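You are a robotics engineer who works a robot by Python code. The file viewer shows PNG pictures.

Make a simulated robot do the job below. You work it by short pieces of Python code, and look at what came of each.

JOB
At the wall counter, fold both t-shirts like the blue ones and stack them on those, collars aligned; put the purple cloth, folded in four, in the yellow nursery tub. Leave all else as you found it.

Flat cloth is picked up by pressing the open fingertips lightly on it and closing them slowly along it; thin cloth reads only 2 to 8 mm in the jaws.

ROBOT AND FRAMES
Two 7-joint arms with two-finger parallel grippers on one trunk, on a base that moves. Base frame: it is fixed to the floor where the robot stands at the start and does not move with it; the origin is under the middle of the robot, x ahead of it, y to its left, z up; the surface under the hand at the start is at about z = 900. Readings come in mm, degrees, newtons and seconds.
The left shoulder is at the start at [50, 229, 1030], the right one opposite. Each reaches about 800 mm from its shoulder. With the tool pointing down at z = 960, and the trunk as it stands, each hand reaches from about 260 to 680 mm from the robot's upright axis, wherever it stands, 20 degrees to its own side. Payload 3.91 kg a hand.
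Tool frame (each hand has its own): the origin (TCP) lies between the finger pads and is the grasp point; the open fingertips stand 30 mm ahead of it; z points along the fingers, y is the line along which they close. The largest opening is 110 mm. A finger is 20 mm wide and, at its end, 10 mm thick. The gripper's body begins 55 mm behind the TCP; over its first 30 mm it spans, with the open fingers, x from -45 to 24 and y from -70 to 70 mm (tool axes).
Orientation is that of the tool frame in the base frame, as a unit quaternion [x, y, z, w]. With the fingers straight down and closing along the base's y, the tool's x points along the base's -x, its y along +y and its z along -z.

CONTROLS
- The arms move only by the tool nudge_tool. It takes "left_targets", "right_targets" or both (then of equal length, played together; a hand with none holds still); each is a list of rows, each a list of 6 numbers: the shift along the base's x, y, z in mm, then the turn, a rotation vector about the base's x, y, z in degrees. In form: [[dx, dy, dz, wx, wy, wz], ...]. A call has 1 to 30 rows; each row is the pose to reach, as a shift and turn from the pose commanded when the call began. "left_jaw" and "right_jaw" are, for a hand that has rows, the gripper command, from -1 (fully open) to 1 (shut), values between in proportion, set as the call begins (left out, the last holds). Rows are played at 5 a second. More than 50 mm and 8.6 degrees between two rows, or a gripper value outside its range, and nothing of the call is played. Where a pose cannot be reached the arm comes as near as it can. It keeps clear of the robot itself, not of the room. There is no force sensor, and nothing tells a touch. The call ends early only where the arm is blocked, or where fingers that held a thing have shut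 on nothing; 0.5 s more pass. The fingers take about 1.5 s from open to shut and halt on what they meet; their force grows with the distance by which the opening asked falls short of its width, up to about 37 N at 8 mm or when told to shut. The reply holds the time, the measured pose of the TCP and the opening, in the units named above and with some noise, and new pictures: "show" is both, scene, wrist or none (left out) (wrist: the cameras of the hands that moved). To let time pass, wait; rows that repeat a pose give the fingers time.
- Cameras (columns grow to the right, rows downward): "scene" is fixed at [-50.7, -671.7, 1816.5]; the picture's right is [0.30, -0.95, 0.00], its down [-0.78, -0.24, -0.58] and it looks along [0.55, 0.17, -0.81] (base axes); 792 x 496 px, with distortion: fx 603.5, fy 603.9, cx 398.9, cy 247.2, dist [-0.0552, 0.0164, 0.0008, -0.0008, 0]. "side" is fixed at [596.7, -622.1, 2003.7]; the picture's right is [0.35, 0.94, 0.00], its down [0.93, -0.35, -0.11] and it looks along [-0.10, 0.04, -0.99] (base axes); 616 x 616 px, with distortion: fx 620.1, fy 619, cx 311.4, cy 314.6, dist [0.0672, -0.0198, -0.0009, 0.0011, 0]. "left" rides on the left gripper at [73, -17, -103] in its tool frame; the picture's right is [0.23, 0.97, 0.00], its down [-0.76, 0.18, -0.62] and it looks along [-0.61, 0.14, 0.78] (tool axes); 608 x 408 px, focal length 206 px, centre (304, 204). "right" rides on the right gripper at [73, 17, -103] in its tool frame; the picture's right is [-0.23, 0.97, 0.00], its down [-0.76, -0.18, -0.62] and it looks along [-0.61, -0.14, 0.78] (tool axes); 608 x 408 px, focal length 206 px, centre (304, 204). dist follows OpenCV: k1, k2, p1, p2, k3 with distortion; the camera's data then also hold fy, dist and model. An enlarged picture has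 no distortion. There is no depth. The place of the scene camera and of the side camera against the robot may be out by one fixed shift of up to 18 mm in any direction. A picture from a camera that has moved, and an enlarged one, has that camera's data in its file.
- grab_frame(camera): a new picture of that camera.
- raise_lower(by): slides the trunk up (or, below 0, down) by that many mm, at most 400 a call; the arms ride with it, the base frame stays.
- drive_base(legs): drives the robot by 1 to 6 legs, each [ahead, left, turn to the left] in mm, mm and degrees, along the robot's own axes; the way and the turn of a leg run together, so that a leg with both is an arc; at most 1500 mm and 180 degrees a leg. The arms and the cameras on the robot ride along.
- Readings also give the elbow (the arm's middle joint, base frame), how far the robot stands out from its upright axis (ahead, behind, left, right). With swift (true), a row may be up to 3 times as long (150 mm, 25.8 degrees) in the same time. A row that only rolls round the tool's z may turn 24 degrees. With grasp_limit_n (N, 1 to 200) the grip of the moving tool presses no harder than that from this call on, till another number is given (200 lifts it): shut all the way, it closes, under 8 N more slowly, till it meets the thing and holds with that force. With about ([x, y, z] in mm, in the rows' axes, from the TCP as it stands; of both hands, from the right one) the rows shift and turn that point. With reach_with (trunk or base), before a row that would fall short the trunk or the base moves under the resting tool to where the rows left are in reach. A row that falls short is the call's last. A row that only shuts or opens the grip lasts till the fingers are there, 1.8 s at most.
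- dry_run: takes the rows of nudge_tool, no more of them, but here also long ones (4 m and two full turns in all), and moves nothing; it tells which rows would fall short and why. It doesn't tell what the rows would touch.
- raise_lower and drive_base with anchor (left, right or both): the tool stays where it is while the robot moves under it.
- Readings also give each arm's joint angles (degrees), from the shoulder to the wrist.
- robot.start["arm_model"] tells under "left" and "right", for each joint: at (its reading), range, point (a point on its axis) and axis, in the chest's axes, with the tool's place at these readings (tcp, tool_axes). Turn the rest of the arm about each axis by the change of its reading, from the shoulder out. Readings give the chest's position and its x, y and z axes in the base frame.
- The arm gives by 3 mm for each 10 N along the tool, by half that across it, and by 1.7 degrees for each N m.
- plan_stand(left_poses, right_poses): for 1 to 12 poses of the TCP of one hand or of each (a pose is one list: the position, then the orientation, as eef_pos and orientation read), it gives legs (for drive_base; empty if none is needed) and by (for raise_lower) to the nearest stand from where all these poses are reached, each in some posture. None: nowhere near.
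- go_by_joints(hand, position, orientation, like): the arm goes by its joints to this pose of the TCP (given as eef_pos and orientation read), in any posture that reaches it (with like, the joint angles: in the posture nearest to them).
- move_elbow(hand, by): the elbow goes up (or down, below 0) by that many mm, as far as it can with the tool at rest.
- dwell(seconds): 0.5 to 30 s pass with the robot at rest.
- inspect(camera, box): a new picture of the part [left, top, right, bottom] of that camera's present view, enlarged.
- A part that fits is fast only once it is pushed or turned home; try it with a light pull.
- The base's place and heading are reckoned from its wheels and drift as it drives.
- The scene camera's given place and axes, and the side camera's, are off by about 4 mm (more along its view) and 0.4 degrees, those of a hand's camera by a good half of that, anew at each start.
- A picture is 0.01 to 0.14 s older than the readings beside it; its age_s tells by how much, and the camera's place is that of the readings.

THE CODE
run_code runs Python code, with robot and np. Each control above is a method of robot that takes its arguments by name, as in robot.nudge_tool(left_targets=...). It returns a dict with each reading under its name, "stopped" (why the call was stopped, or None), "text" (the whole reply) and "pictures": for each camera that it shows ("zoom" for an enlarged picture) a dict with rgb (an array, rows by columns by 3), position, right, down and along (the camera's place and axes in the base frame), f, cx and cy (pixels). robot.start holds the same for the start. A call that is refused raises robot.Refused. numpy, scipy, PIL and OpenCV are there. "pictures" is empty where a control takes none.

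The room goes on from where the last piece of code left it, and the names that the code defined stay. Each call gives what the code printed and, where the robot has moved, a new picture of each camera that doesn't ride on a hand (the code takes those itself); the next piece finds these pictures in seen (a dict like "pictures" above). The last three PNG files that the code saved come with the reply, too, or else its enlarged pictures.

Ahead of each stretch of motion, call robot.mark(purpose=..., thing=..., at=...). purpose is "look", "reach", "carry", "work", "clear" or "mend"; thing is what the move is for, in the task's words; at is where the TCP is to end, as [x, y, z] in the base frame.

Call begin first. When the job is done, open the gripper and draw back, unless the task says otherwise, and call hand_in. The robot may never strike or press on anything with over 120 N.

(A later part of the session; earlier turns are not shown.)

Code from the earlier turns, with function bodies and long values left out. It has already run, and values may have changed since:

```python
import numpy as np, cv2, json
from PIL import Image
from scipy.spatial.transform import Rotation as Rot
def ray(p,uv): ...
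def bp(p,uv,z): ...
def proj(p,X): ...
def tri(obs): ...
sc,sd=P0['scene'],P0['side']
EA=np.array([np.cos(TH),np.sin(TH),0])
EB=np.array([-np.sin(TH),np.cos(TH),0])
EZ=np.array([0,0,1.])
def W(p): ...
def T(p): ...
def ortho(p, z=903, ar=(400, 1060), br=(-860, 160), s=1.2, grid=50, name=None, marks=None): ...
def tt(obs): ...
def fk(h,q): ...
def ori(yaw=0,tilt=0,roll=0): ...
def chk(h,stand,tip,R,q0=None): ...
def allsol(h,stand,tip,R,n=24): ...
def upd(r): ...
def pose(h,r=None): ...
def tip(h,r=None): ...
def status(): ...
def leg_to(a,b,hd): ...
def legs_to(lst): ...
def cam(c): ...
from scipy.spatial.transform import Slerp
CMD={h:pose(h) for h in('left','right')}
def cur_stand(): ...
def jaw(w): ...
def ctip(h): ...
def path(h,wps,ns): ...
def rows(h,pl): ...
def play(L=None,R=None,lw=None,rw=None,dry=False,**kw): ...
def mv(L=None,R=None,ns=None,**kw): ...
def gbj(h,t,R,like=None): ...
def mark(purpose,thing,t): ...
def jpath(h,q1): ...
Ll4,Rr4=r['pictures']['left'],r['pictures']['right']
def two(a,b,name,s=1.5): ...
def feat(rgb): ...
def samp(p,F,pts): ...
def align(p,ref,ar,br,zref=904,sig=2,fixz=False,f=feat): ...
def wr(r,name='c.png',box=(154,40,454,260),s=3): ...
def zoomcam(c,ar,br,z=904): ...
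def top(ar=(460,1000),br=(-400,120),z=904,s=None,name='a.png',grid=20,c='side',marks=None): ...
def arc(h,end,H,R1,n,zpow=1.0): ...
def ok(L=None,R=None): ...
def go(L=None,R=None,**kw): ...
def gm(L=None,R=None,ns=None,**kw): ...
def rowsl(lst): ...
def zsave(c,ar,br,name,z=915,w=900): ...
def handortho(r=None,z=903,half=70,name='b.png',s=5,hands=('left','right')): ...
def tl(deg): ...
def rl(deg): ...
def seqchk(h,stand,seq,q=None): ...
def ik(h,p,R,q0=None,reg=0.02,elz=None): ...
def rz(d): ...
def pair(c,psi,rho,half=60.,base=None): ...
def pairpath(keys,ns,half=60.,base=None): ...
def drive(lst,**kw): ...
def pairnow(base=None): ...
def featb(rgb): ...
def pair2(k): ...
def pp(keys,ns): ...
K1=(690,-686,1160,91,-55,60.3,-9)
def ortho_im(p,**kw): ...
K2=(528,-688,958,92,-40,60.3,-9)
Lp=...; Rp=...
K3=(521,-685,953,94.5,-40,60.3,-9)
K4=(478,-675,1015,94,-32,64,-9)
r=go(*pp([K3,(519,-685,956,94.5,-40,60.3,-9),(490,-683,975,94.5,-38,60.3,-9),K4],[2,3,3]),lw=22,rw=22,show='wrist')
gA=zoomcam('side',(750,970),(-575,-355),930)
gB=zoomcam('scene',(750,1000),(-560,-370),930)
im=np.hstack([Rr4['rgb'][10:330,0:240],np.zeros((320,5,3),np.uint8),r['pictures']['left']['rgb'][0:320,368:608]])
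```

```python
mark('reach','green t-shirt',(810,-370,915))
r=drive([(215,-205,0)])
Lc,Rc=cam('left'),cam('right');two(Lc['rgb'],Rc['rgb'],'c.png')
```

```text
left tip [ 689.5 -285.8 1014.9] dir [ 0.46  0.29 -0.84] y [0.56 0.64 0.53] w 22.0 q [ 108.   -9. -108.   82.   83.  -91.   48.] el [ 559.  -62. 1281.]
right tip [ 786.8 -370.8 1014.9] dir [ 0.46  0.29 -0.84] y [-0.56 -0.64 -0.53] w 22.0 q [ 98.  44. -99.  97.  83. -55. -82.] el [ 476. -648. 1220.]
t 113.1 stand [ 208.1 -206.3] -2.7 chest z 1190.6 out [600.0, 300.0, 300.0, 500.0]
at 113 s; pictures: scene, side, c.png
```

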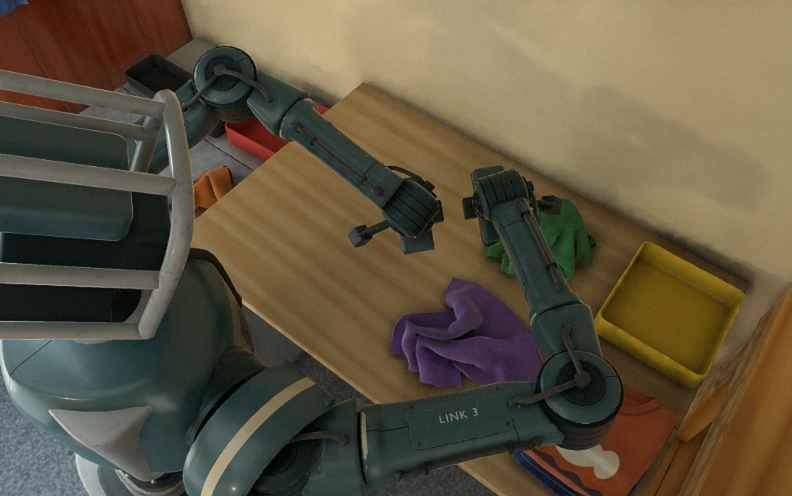

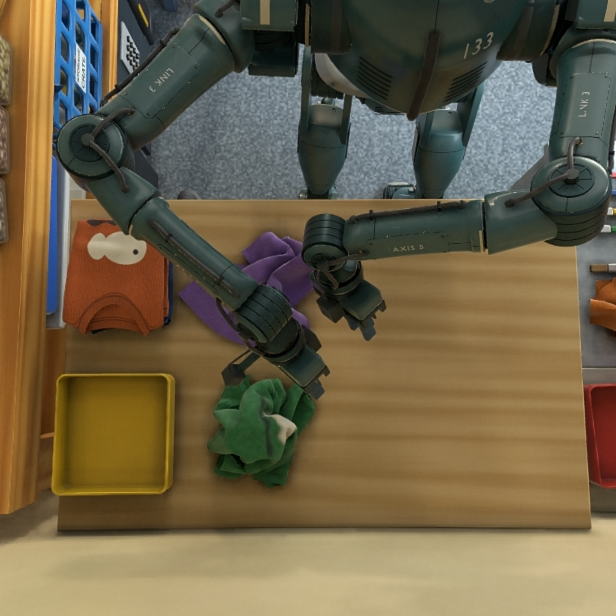

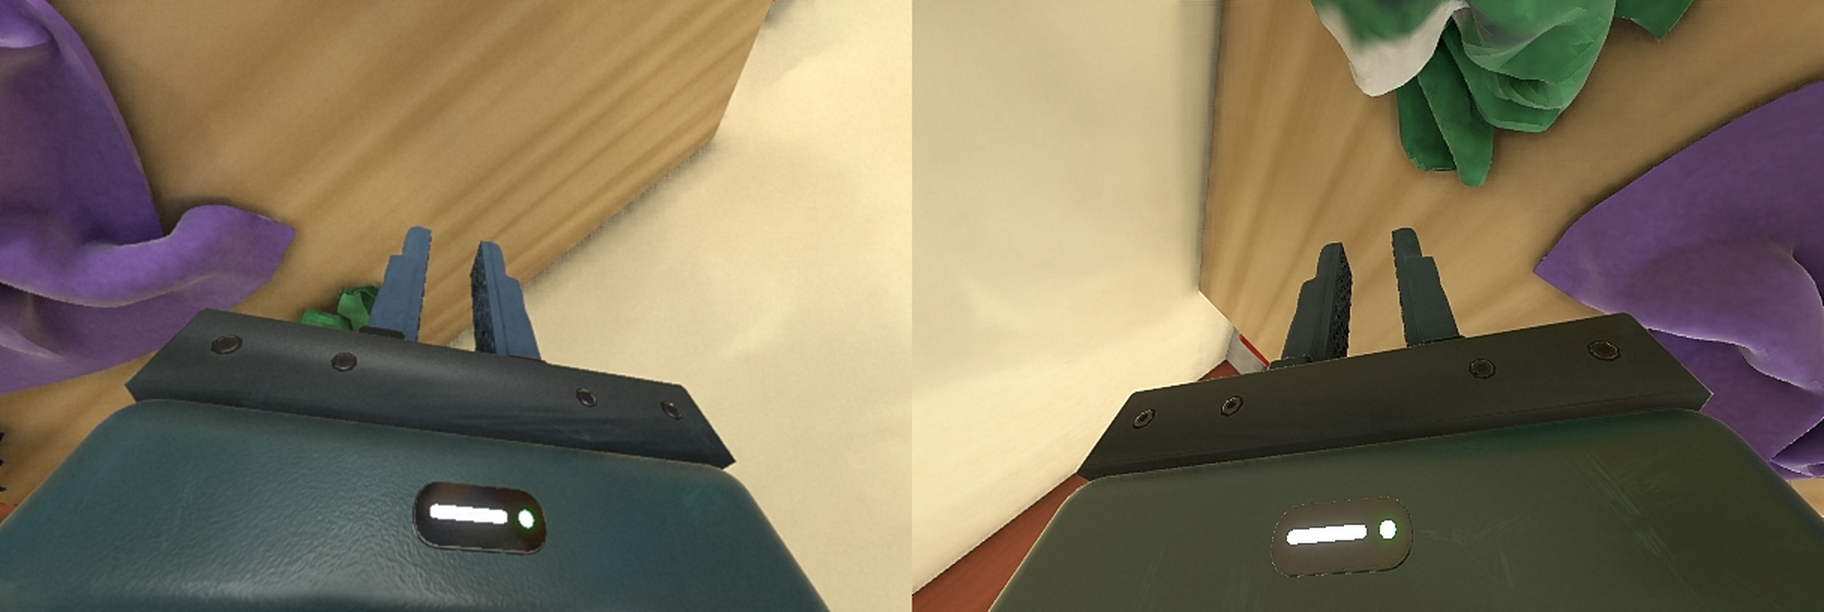

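```python
RLg=ori(-32,36);RRg=ori(0,22)
Lw=[((720,-295,1010),Slerp([0,1],Rot.from_matrix([CMD['left'][1],RLg]))(0.5).as_matrix()),((750,-320,995),RLg),((782,-348,962),RLg)]
Rw=[((750,-450,1030),tl(20)@ori(85)),((735,-490,1010),tl(20)@ori(35)),((748,-484,962),RRg)]
r=gm(Lw,Rw,[8,7,6],lw=40,rw=40,show='wrist')
zl=robot.inspect(camera='left',box=[170,20,440,200])['pictures']['zoom'];zr=robot.inspect(camera='right',box=[170,20,440,200])['pictures']['zoom']
two(zl['rgb'],zr['rgb'],'c.png');Lc,Rc=r['pictures']['left'],r['pictures']['right'];two(Lc['rgb'],Rc['rgb'],'b.png')
```

```text
left tip [ 781.5 -347.2  962.1] err [-0.4  0.8  0.1] w 40.0 q [93, 3, -103, 77, 66, -54, 57]
right tip [ 747.5 -482.9  961.8] err [-0.4  1.1 -0.2] w 40.0 q [94, 52, -100, 101, 75, -68, 50]
at 118 s; pictures: scene, side, c.png, b.png
```

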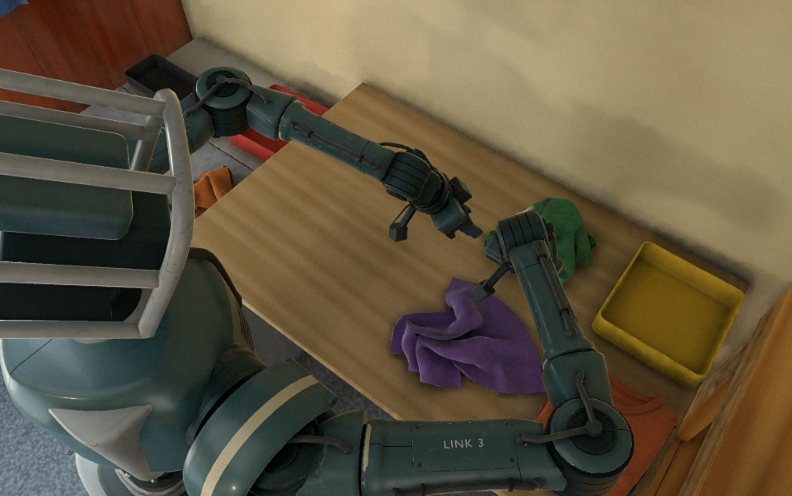

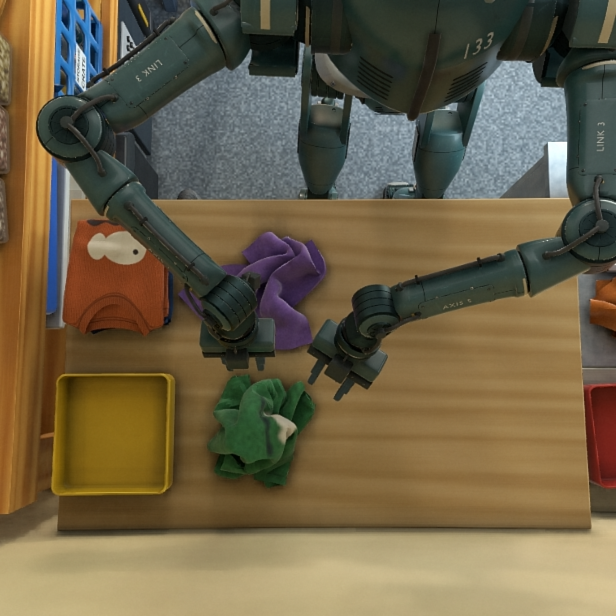

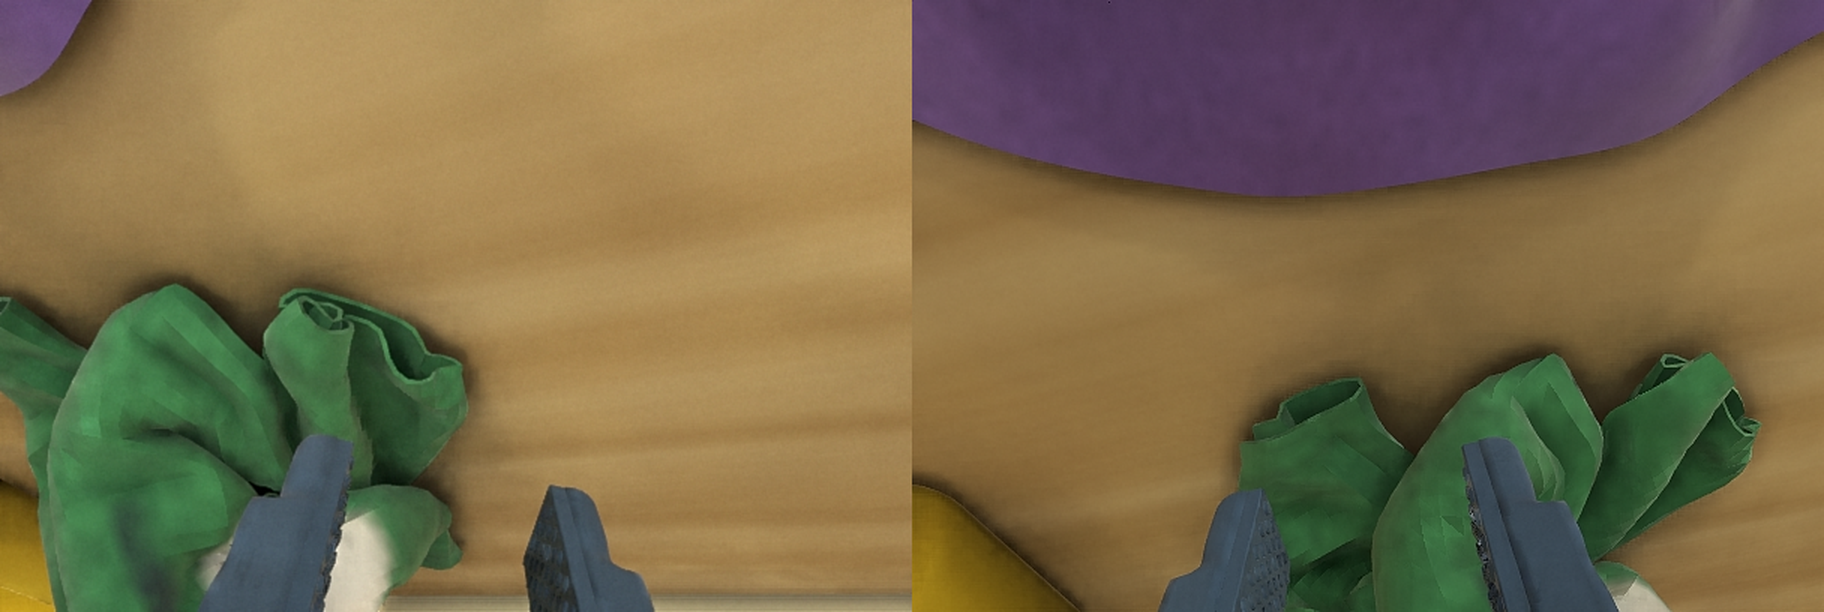

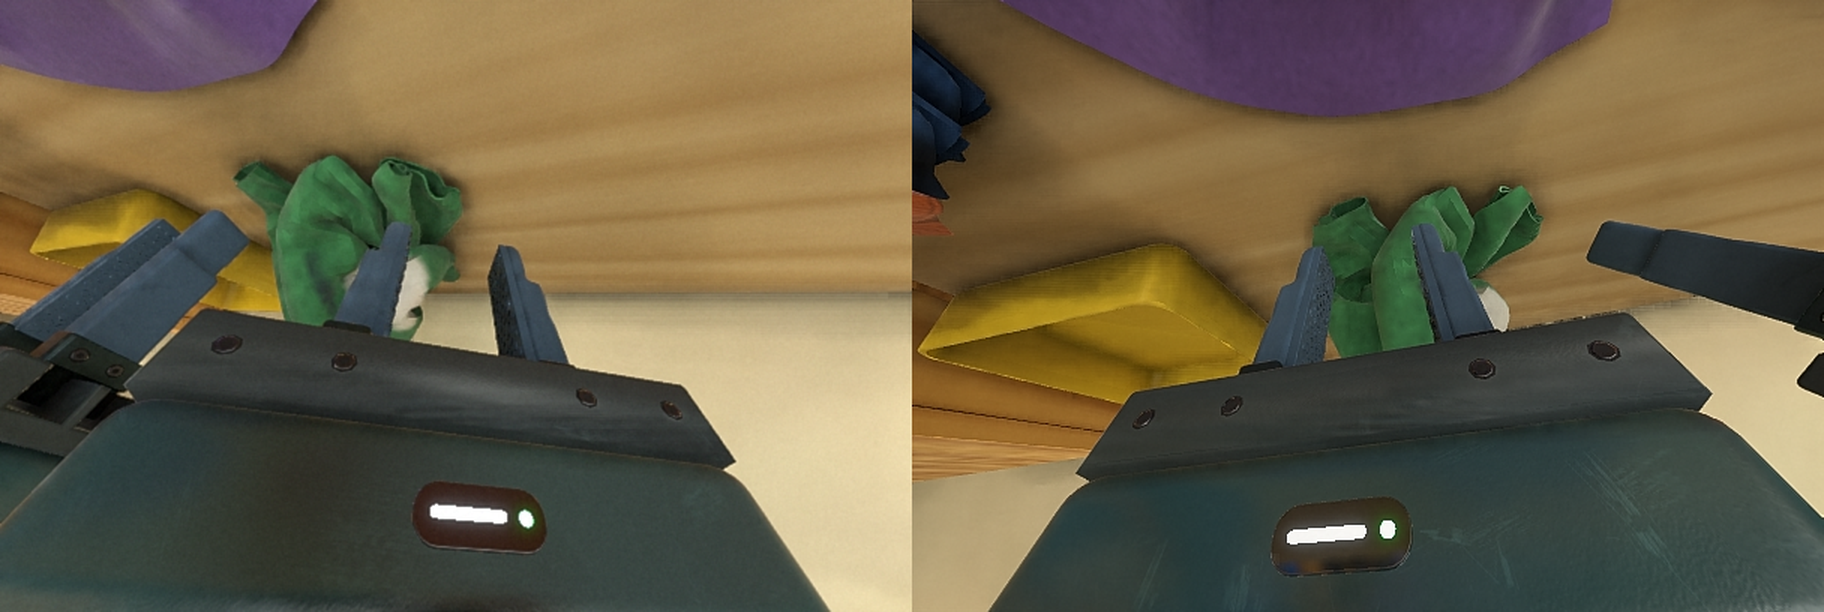

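```python
k=1/1.5
print('cuff corner',tt([(zl,(460*k,364*k)),(zr,(848*k,428*k))]),' side:',tt([(zl,(460*k,364*k)),(gA,proj(gA,W([814,-371,920])))]))
print('cuff roll',tt([(zl,(345*k,322*k)),(zr,(798*k,352*k))]))
print('hem corner',tt([(zl,(10*k,298*k)),(zr,(448*k,380*k))]))
Image.fromarray(np.hstack([ortho_im(p,z=910,ar=(720,880),br=(-550,-340),s=4,grid=10) for p in(zl,zr)])).save('a.png')
ortho(gA,z=910,ar=(720,880),br=(-550,-340),s=4,grid=10,name='b.png')
print(align(Rc,sd,(690,735),(-520,-370),zref=904,sig=1.5,f=lambda x:np.log((x[...,2]+8.)/(x[...,1]+8.)),fixz=True))
```

```text
cuff corner (array([ 810.5, -364.5,  904.7]), [3.2, 3.2])  side: (array([ 815.5, -369.6,  895.9]), [1.4, 1.4])
cuff roll (array([ 780.1, -385.7,  905.8]), [1.4, 1.4])
hem corner (array([ 757.6, -481.2,  904.5]), [3.0, 3.0])
(array([-1.2,  7.7, -4.1]), np.float64(0.992))
at 118 s; pictures: a.png, b.png
```

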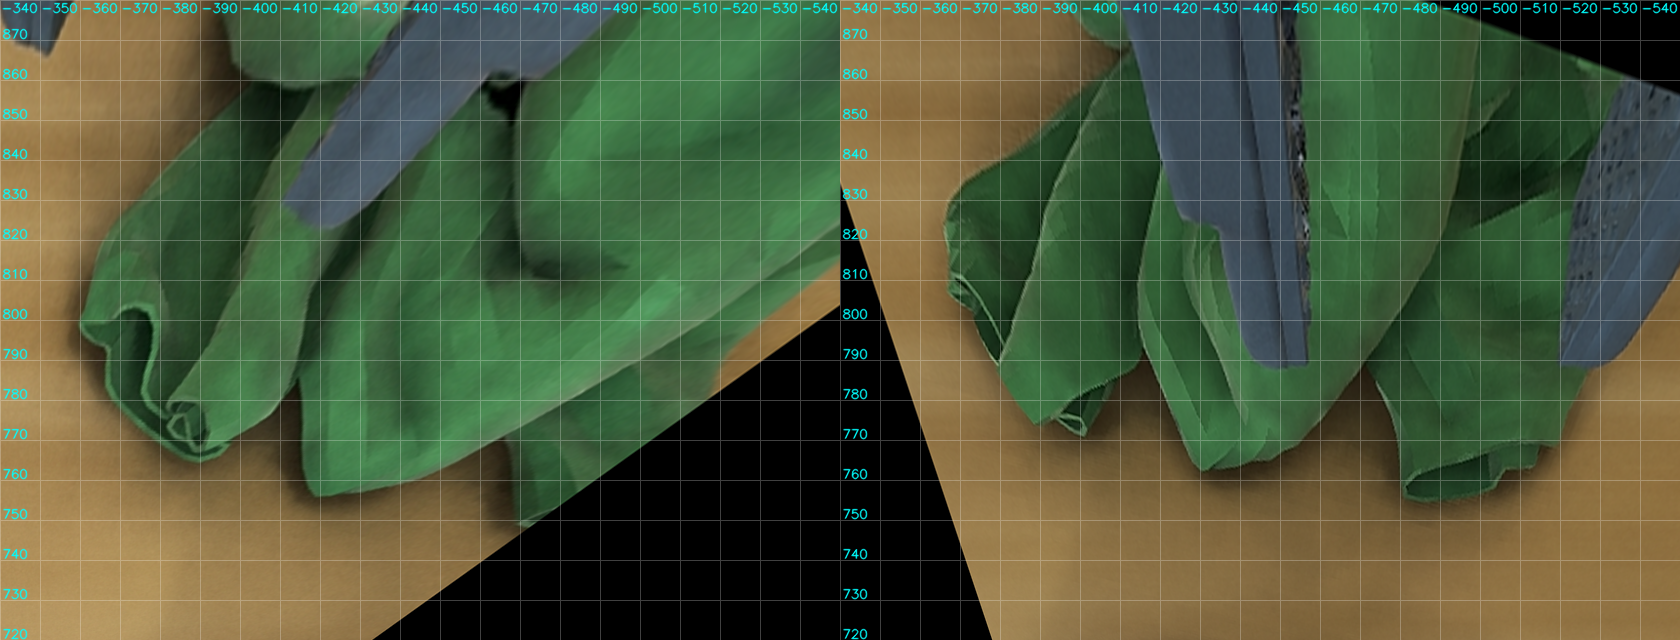

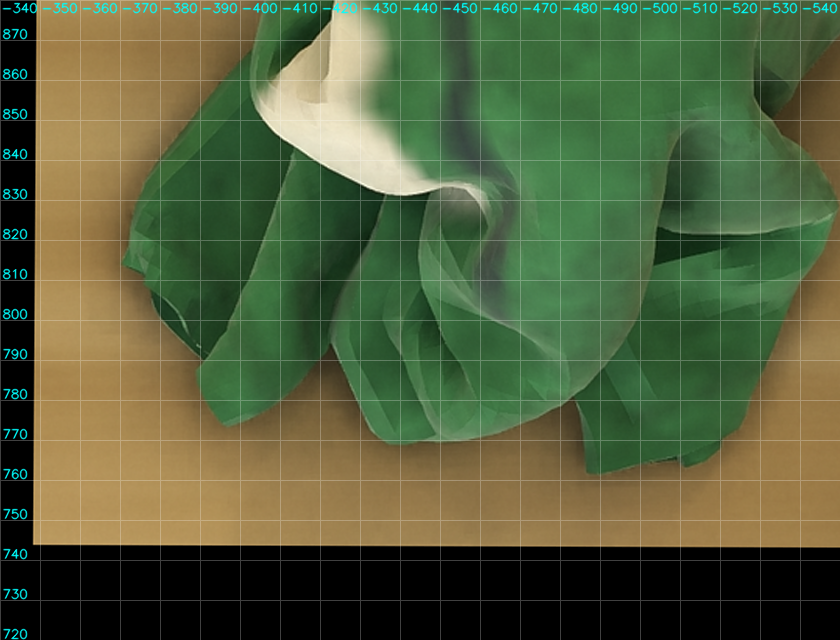

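```python
r=gm([((806,-372,930),None),((817,-379,903.5),None)],[((767,-492,930),None),((775,-492,903),None)],[3,4],lw=26,rw=28,show='wrist');wr(r)
```

```text
left tip [ 817.  -378.5  905.3] err [0.1 0.5 1.8] w 26.0 q [84, -7, -104, 56, 66, -48, 47]
right tip [ 775.2 -491.3  905.2] err [0.2 0.7 2.2] w 28.0 q [89, 48, -103, 92, 72, -60, 47]
at 120 s; pictures: scene, side, c.png
```

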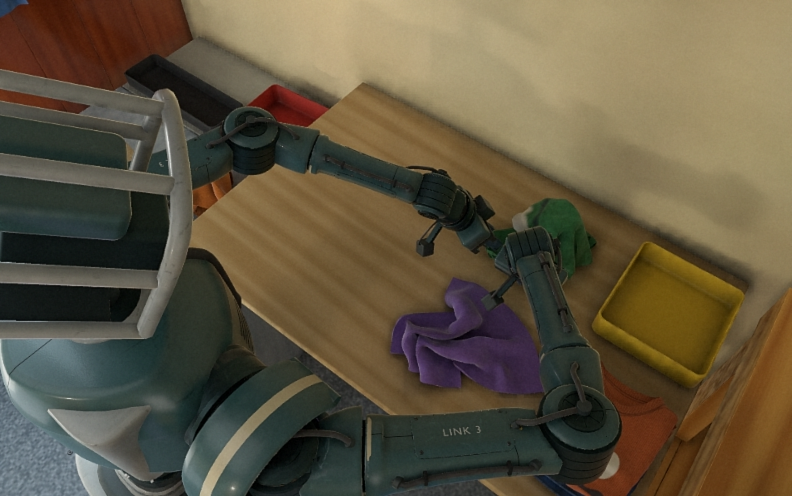

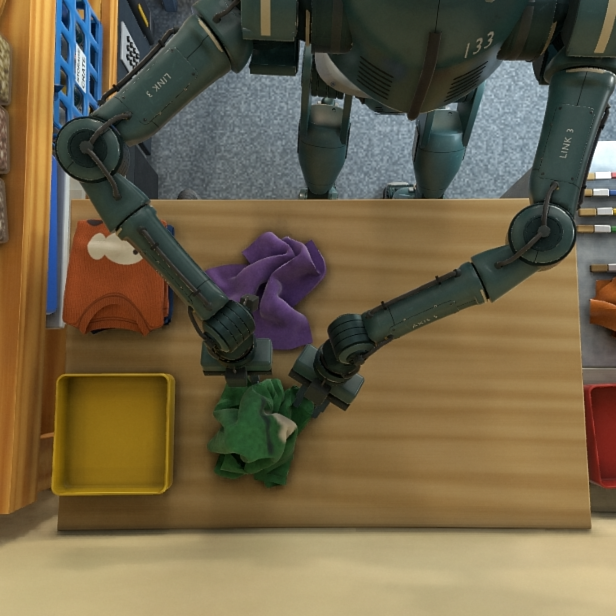

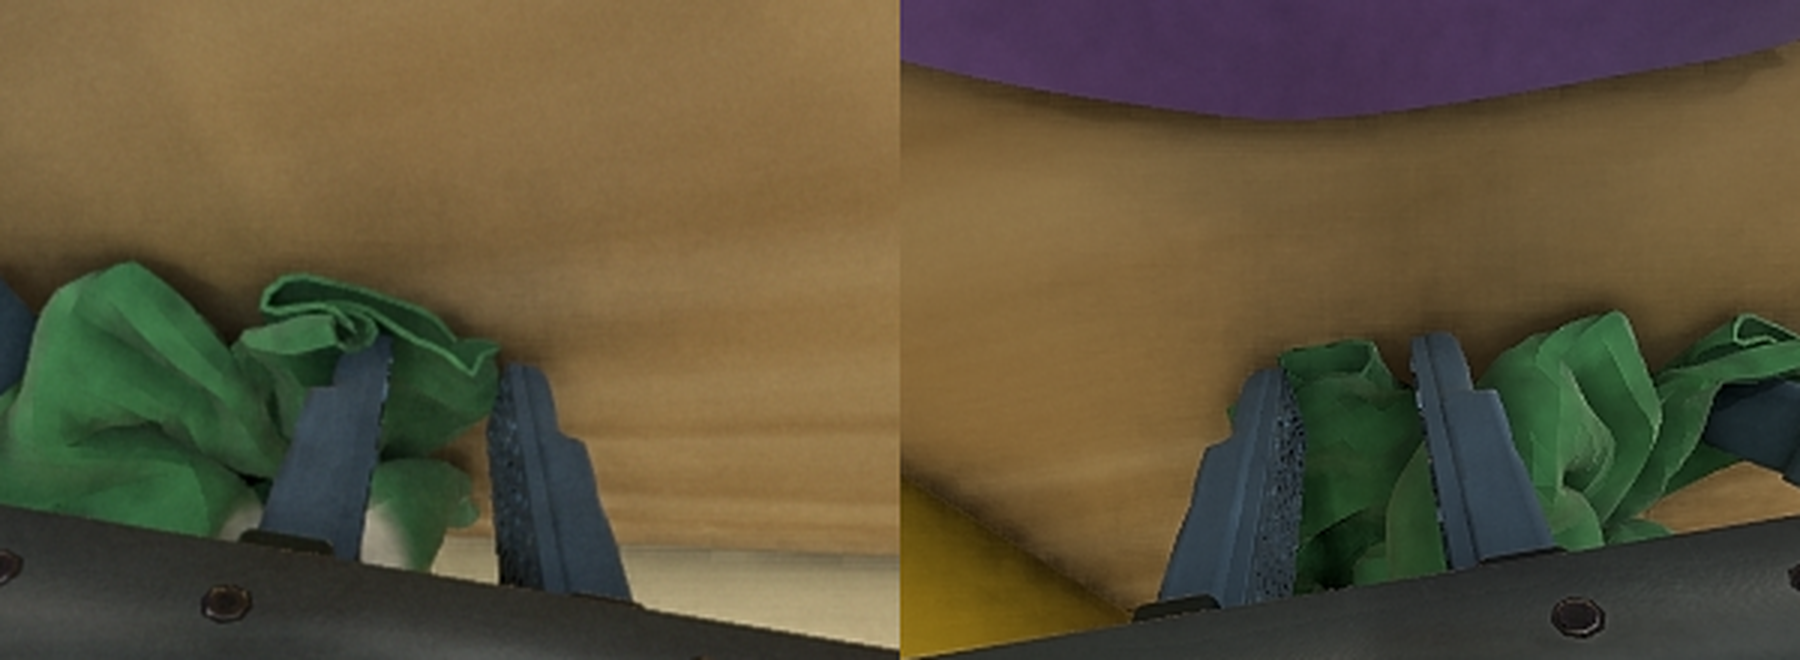

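```python
r=gm([((817,-379,903.5),None)],[((775,-492,903),None)],[5],lw=0,rw=0,grasp_limit_n=35,show='wrist');wr(r)
```

```text
left tip [ 817.  -378.6  905. ] err [0.1 0.4 1.5] w 4.4 q [84, -7, -104, 56, 66, -48, 48]
right tip [ 775.2 -491.6  905. ] err [0.1 0.4 2. ] w 2.6 q [89, 48, -103, 92, 72, -60, 47]
at 126 s; pictures: scene, side, c.png
```

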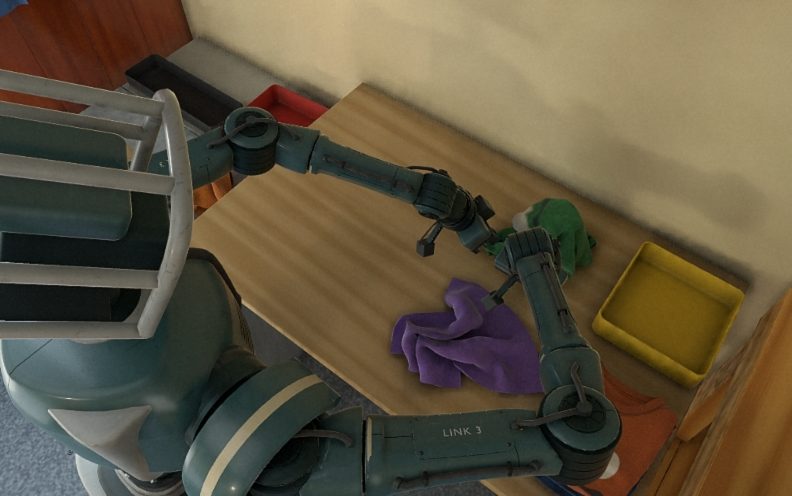

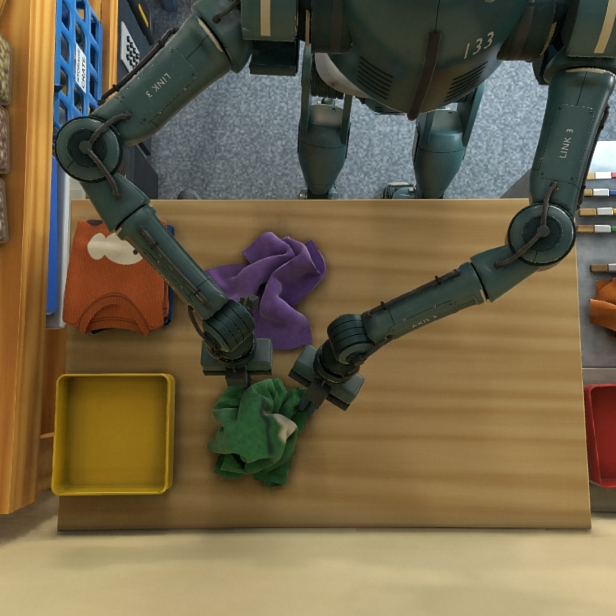

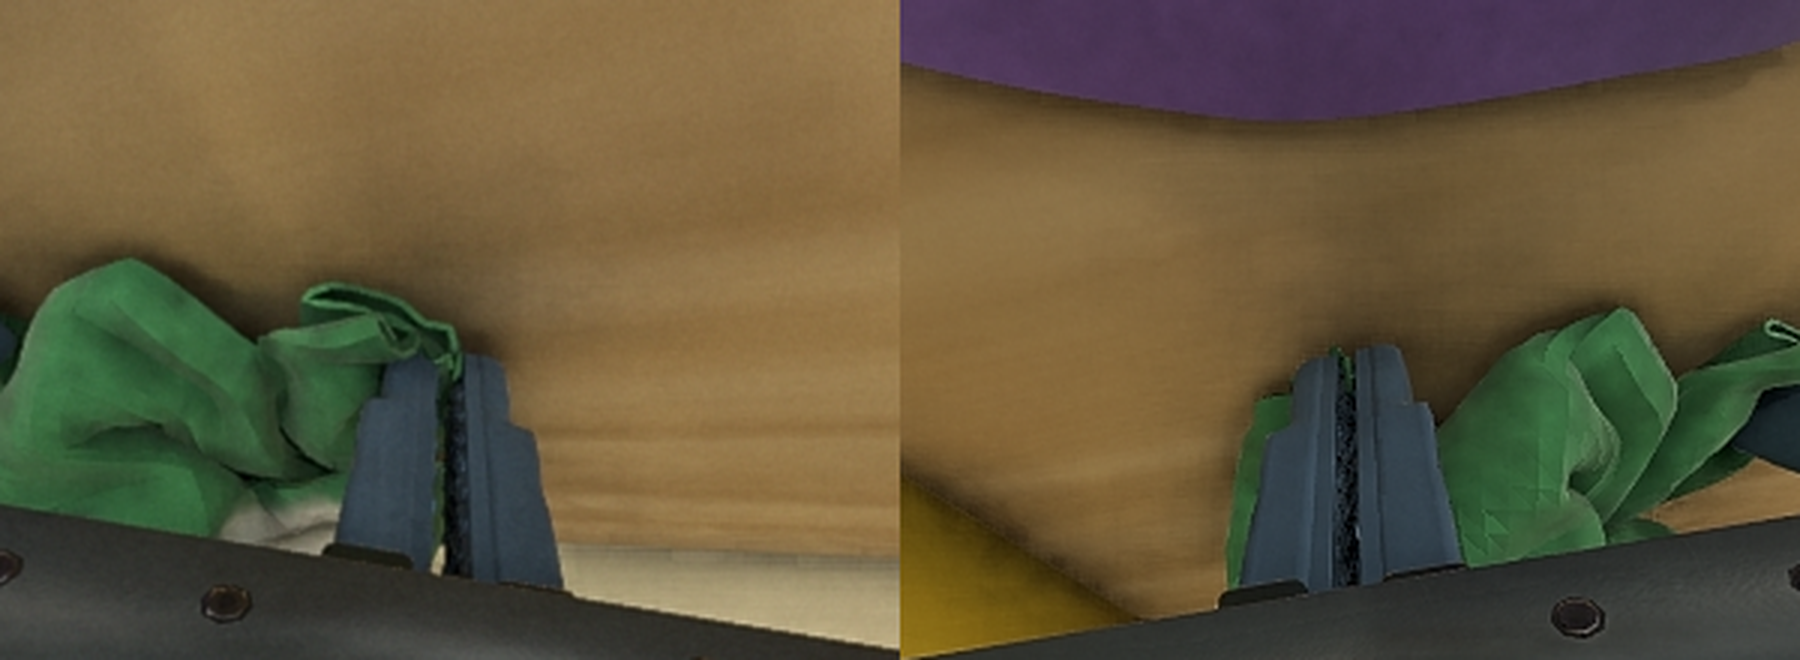

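```python
mark('work','green t-shirt',(720,-60,1390))
Lw=[((815,-345,1000),ori(-20,34)),((790,-210,1200),ori(10,30)),((730,-70,1400),tl(15)@ori(45,10))]
Rw=[((785,-490,985),ori(12,20)),((785,-410,1160),tl(10)@ori(45,12)),((730,-305,1330),tl(18)@ori(80,8))]
r=gm(Lw,Rw,[5,8,8],grasp_limit_n=200,show='wrist');wr(r,box=(0,0,608,408),s=1.5)
```

```text
left tip [ 729.7  -69.7 1399.9] err [-0.4  0.3 -0.1] w 4.2 q [141, 15, -100, 51, 107, -111, 82]
right tip [ 729.4 -304.5 1329.8] err [-0.6  0.5 -0.2] w 2.4 q [126, 17, -81, 62, 105, -103, -33]
at 133 s; pictures: scene, side, c.png
```

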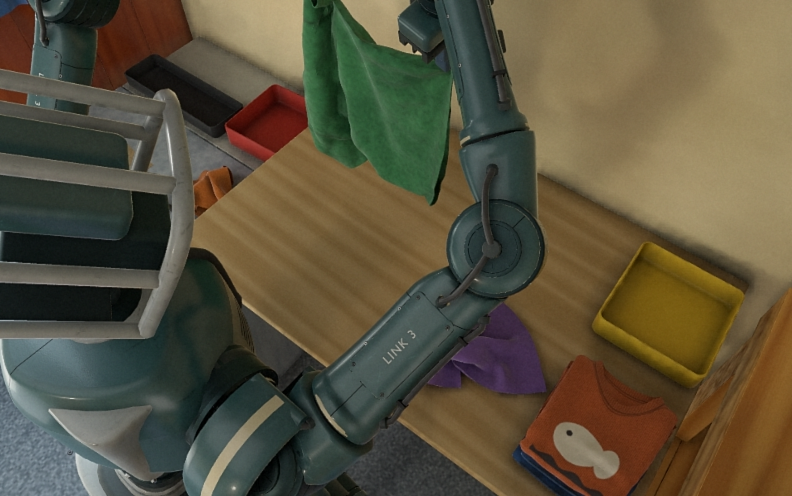

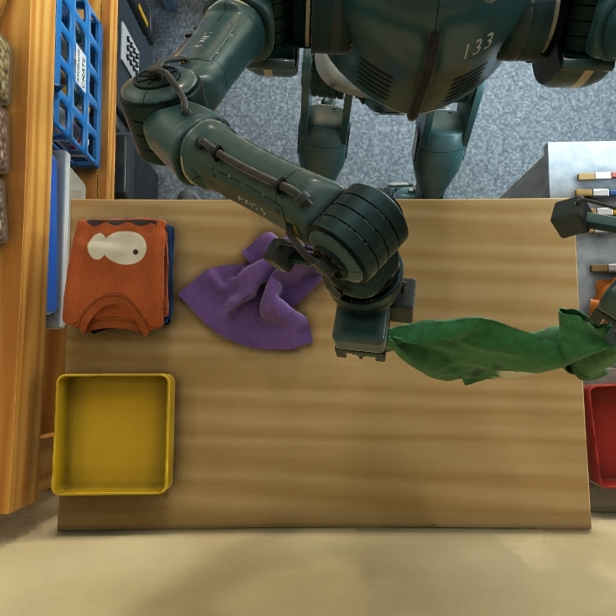

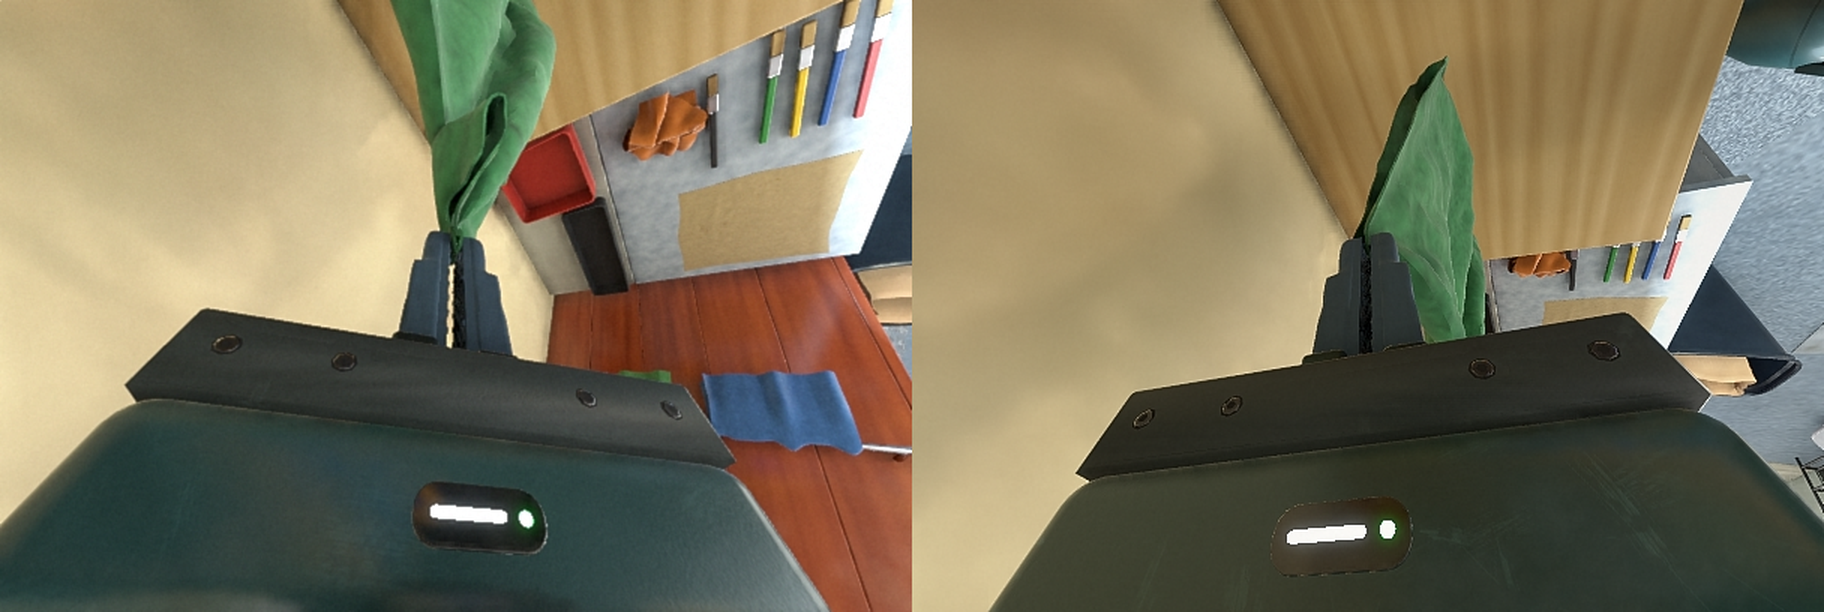

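```python
def vortho(p,a,br,zr,s=2,grid=25,name='a.png'):
    H=int((zr[1]-zr[0])*s);Wd=int((br[1]-br[0])*s);jj,ii=np.meshgrid(np.arange(Wd),np.arange(H))
    X=a*EA+(br[1]-jj/s)[...,None]*EB+(zr[1]-ii/s)[...,None]*EZ
    uv=np.nan_to_num(proj(p,X.reshape(-1,3)).reshape(H,Wd,2).astype(np.float32),nan=-10)
    im=cv2.remap(np.ascontiguousarray(p['rgb']),uv[...,0],uv[...,1],cv2.INTER_CUBIC);ov=im.copy()
    for Z in range(zr[0],zr[1]+1,grid): y=int((zr[1]-Z)*s);cv2.line(ov,(0,y),(Wd,y),(255,255,255),1)
    for B in range(br[0],br[1]+1,grid): x=int((br[1]-B)*s);cv2.line(ov,(x,0),(x,H),(255,255,255),1)
    im=cv2.addWeighted(ov,.25,im,.75,0)
    for Z in range(zr[0],zr[1]+1,grid): cv2.putText(im,str(Z),(2,int((zr[1]-Z)*s)-2),0,.42,(0,255,255),1,cv2.LINE_AA)
    for B in range(br[0],br[1]+1,grid): cv2.putText(im,str(B),(int((br[1]-B)*s)+1,12),0,.42,(0,255,255),1,cv2.LINE_AA)
    Image.fromarray(im).save(name)
zB=robot.inspect(camera='scene',box=[230,0,530,230])['pictures']['zoom'];Image.fromarray(zB['rgb']).resize((1584,992),Image.LANCZOS).save('b.png')
vortho(zB,730,(-400,100),(900,1450))
zA=robot.inspect(camera='side',box=[370,230,616,476])['pictures']['zoom'];Image.fromarray(zA['rgb']).resize((1000,1000),Image.LANCZOS).save('c.png')
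```

```text
at 136 s; pictures: b.png, a.png, c.png
```

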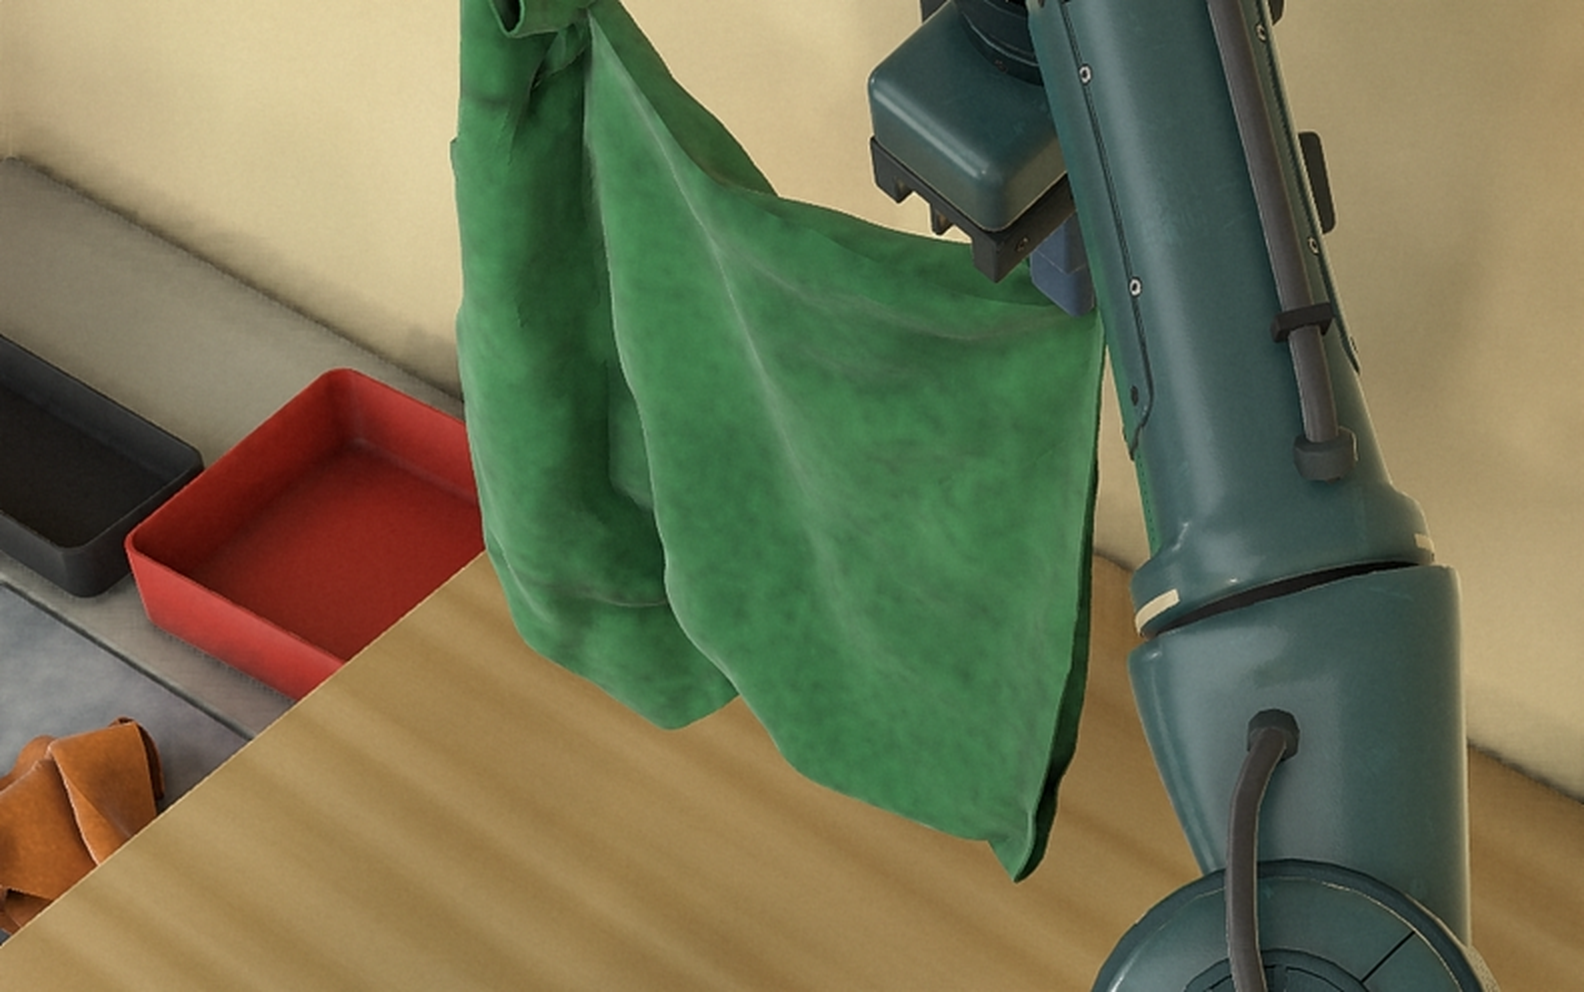

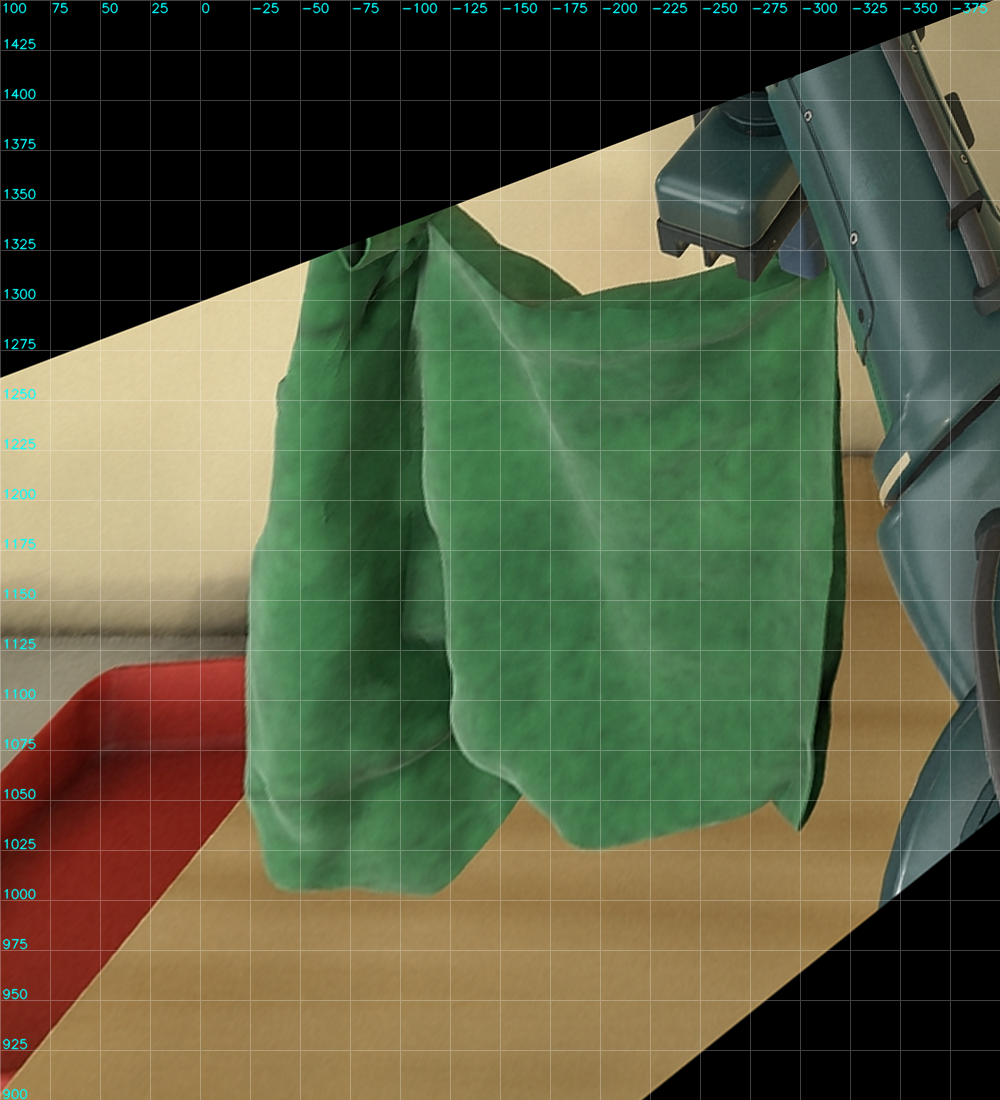

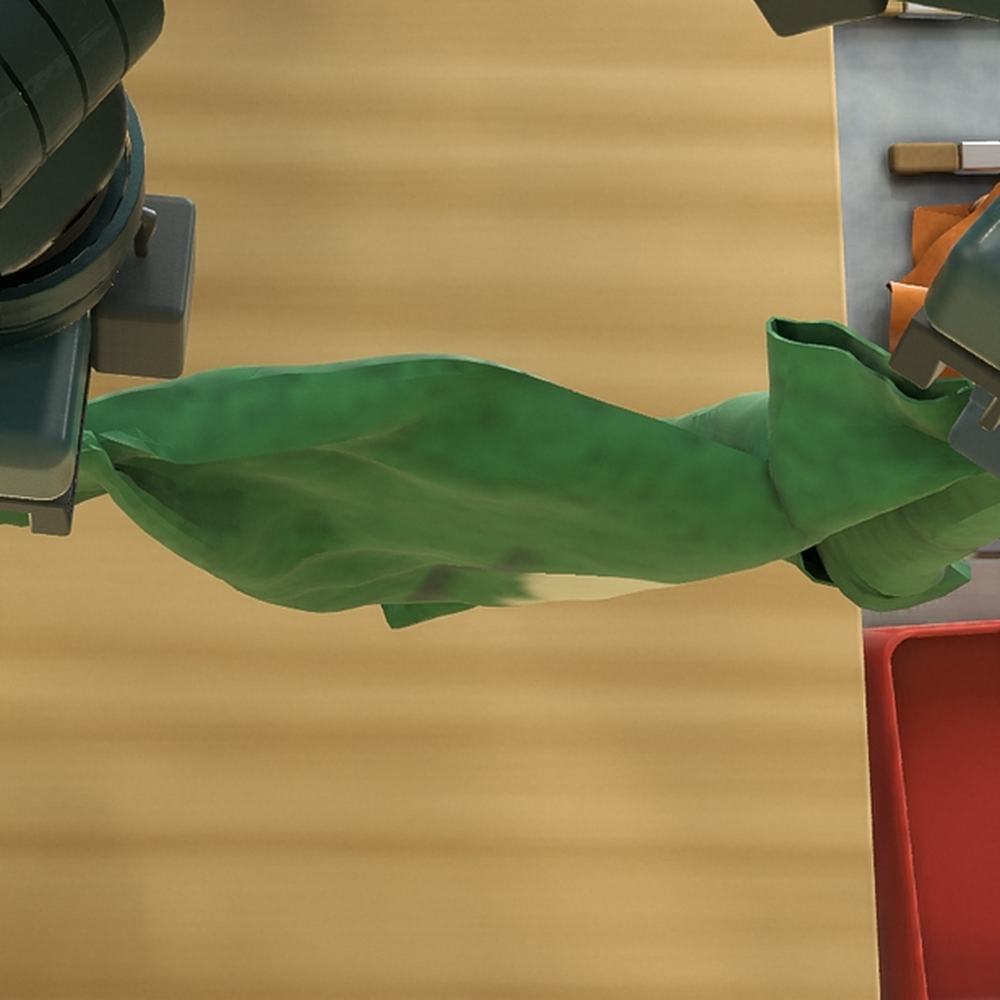

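```python
Lw=[((640,-35,1385),tl(18)@ori(75,5)),((540,-22,1365),tl(20)@ori(105,0))]
Rw=[((640,-300,1345),tl(20)@ori(80,6)),((540,-300,1350),tl(22)@ori(80,5))]
r=gm(Lw,Rw,[6,6],show='wrist');wr(r,box=(0,0,608,408),s=1.5)
zB=cam('scene');vortho(zB,540,(-450,150),(850,1450),s=1.6)
```

```text
left tip [ 539.9  -22.  1364.8] err [-0.2  0.1 -0.2] w 4.2 q [162, 43, -102, 99, 131, -109, 166]
right tip [ 539.2 -300.2 1350.1] err [-0.7 -0.2  0.2] w 2.4 q [141, 30, -77, 98, 122, -106, -5]
at 140 s; pictures: scene, side, c.png, a.png
```

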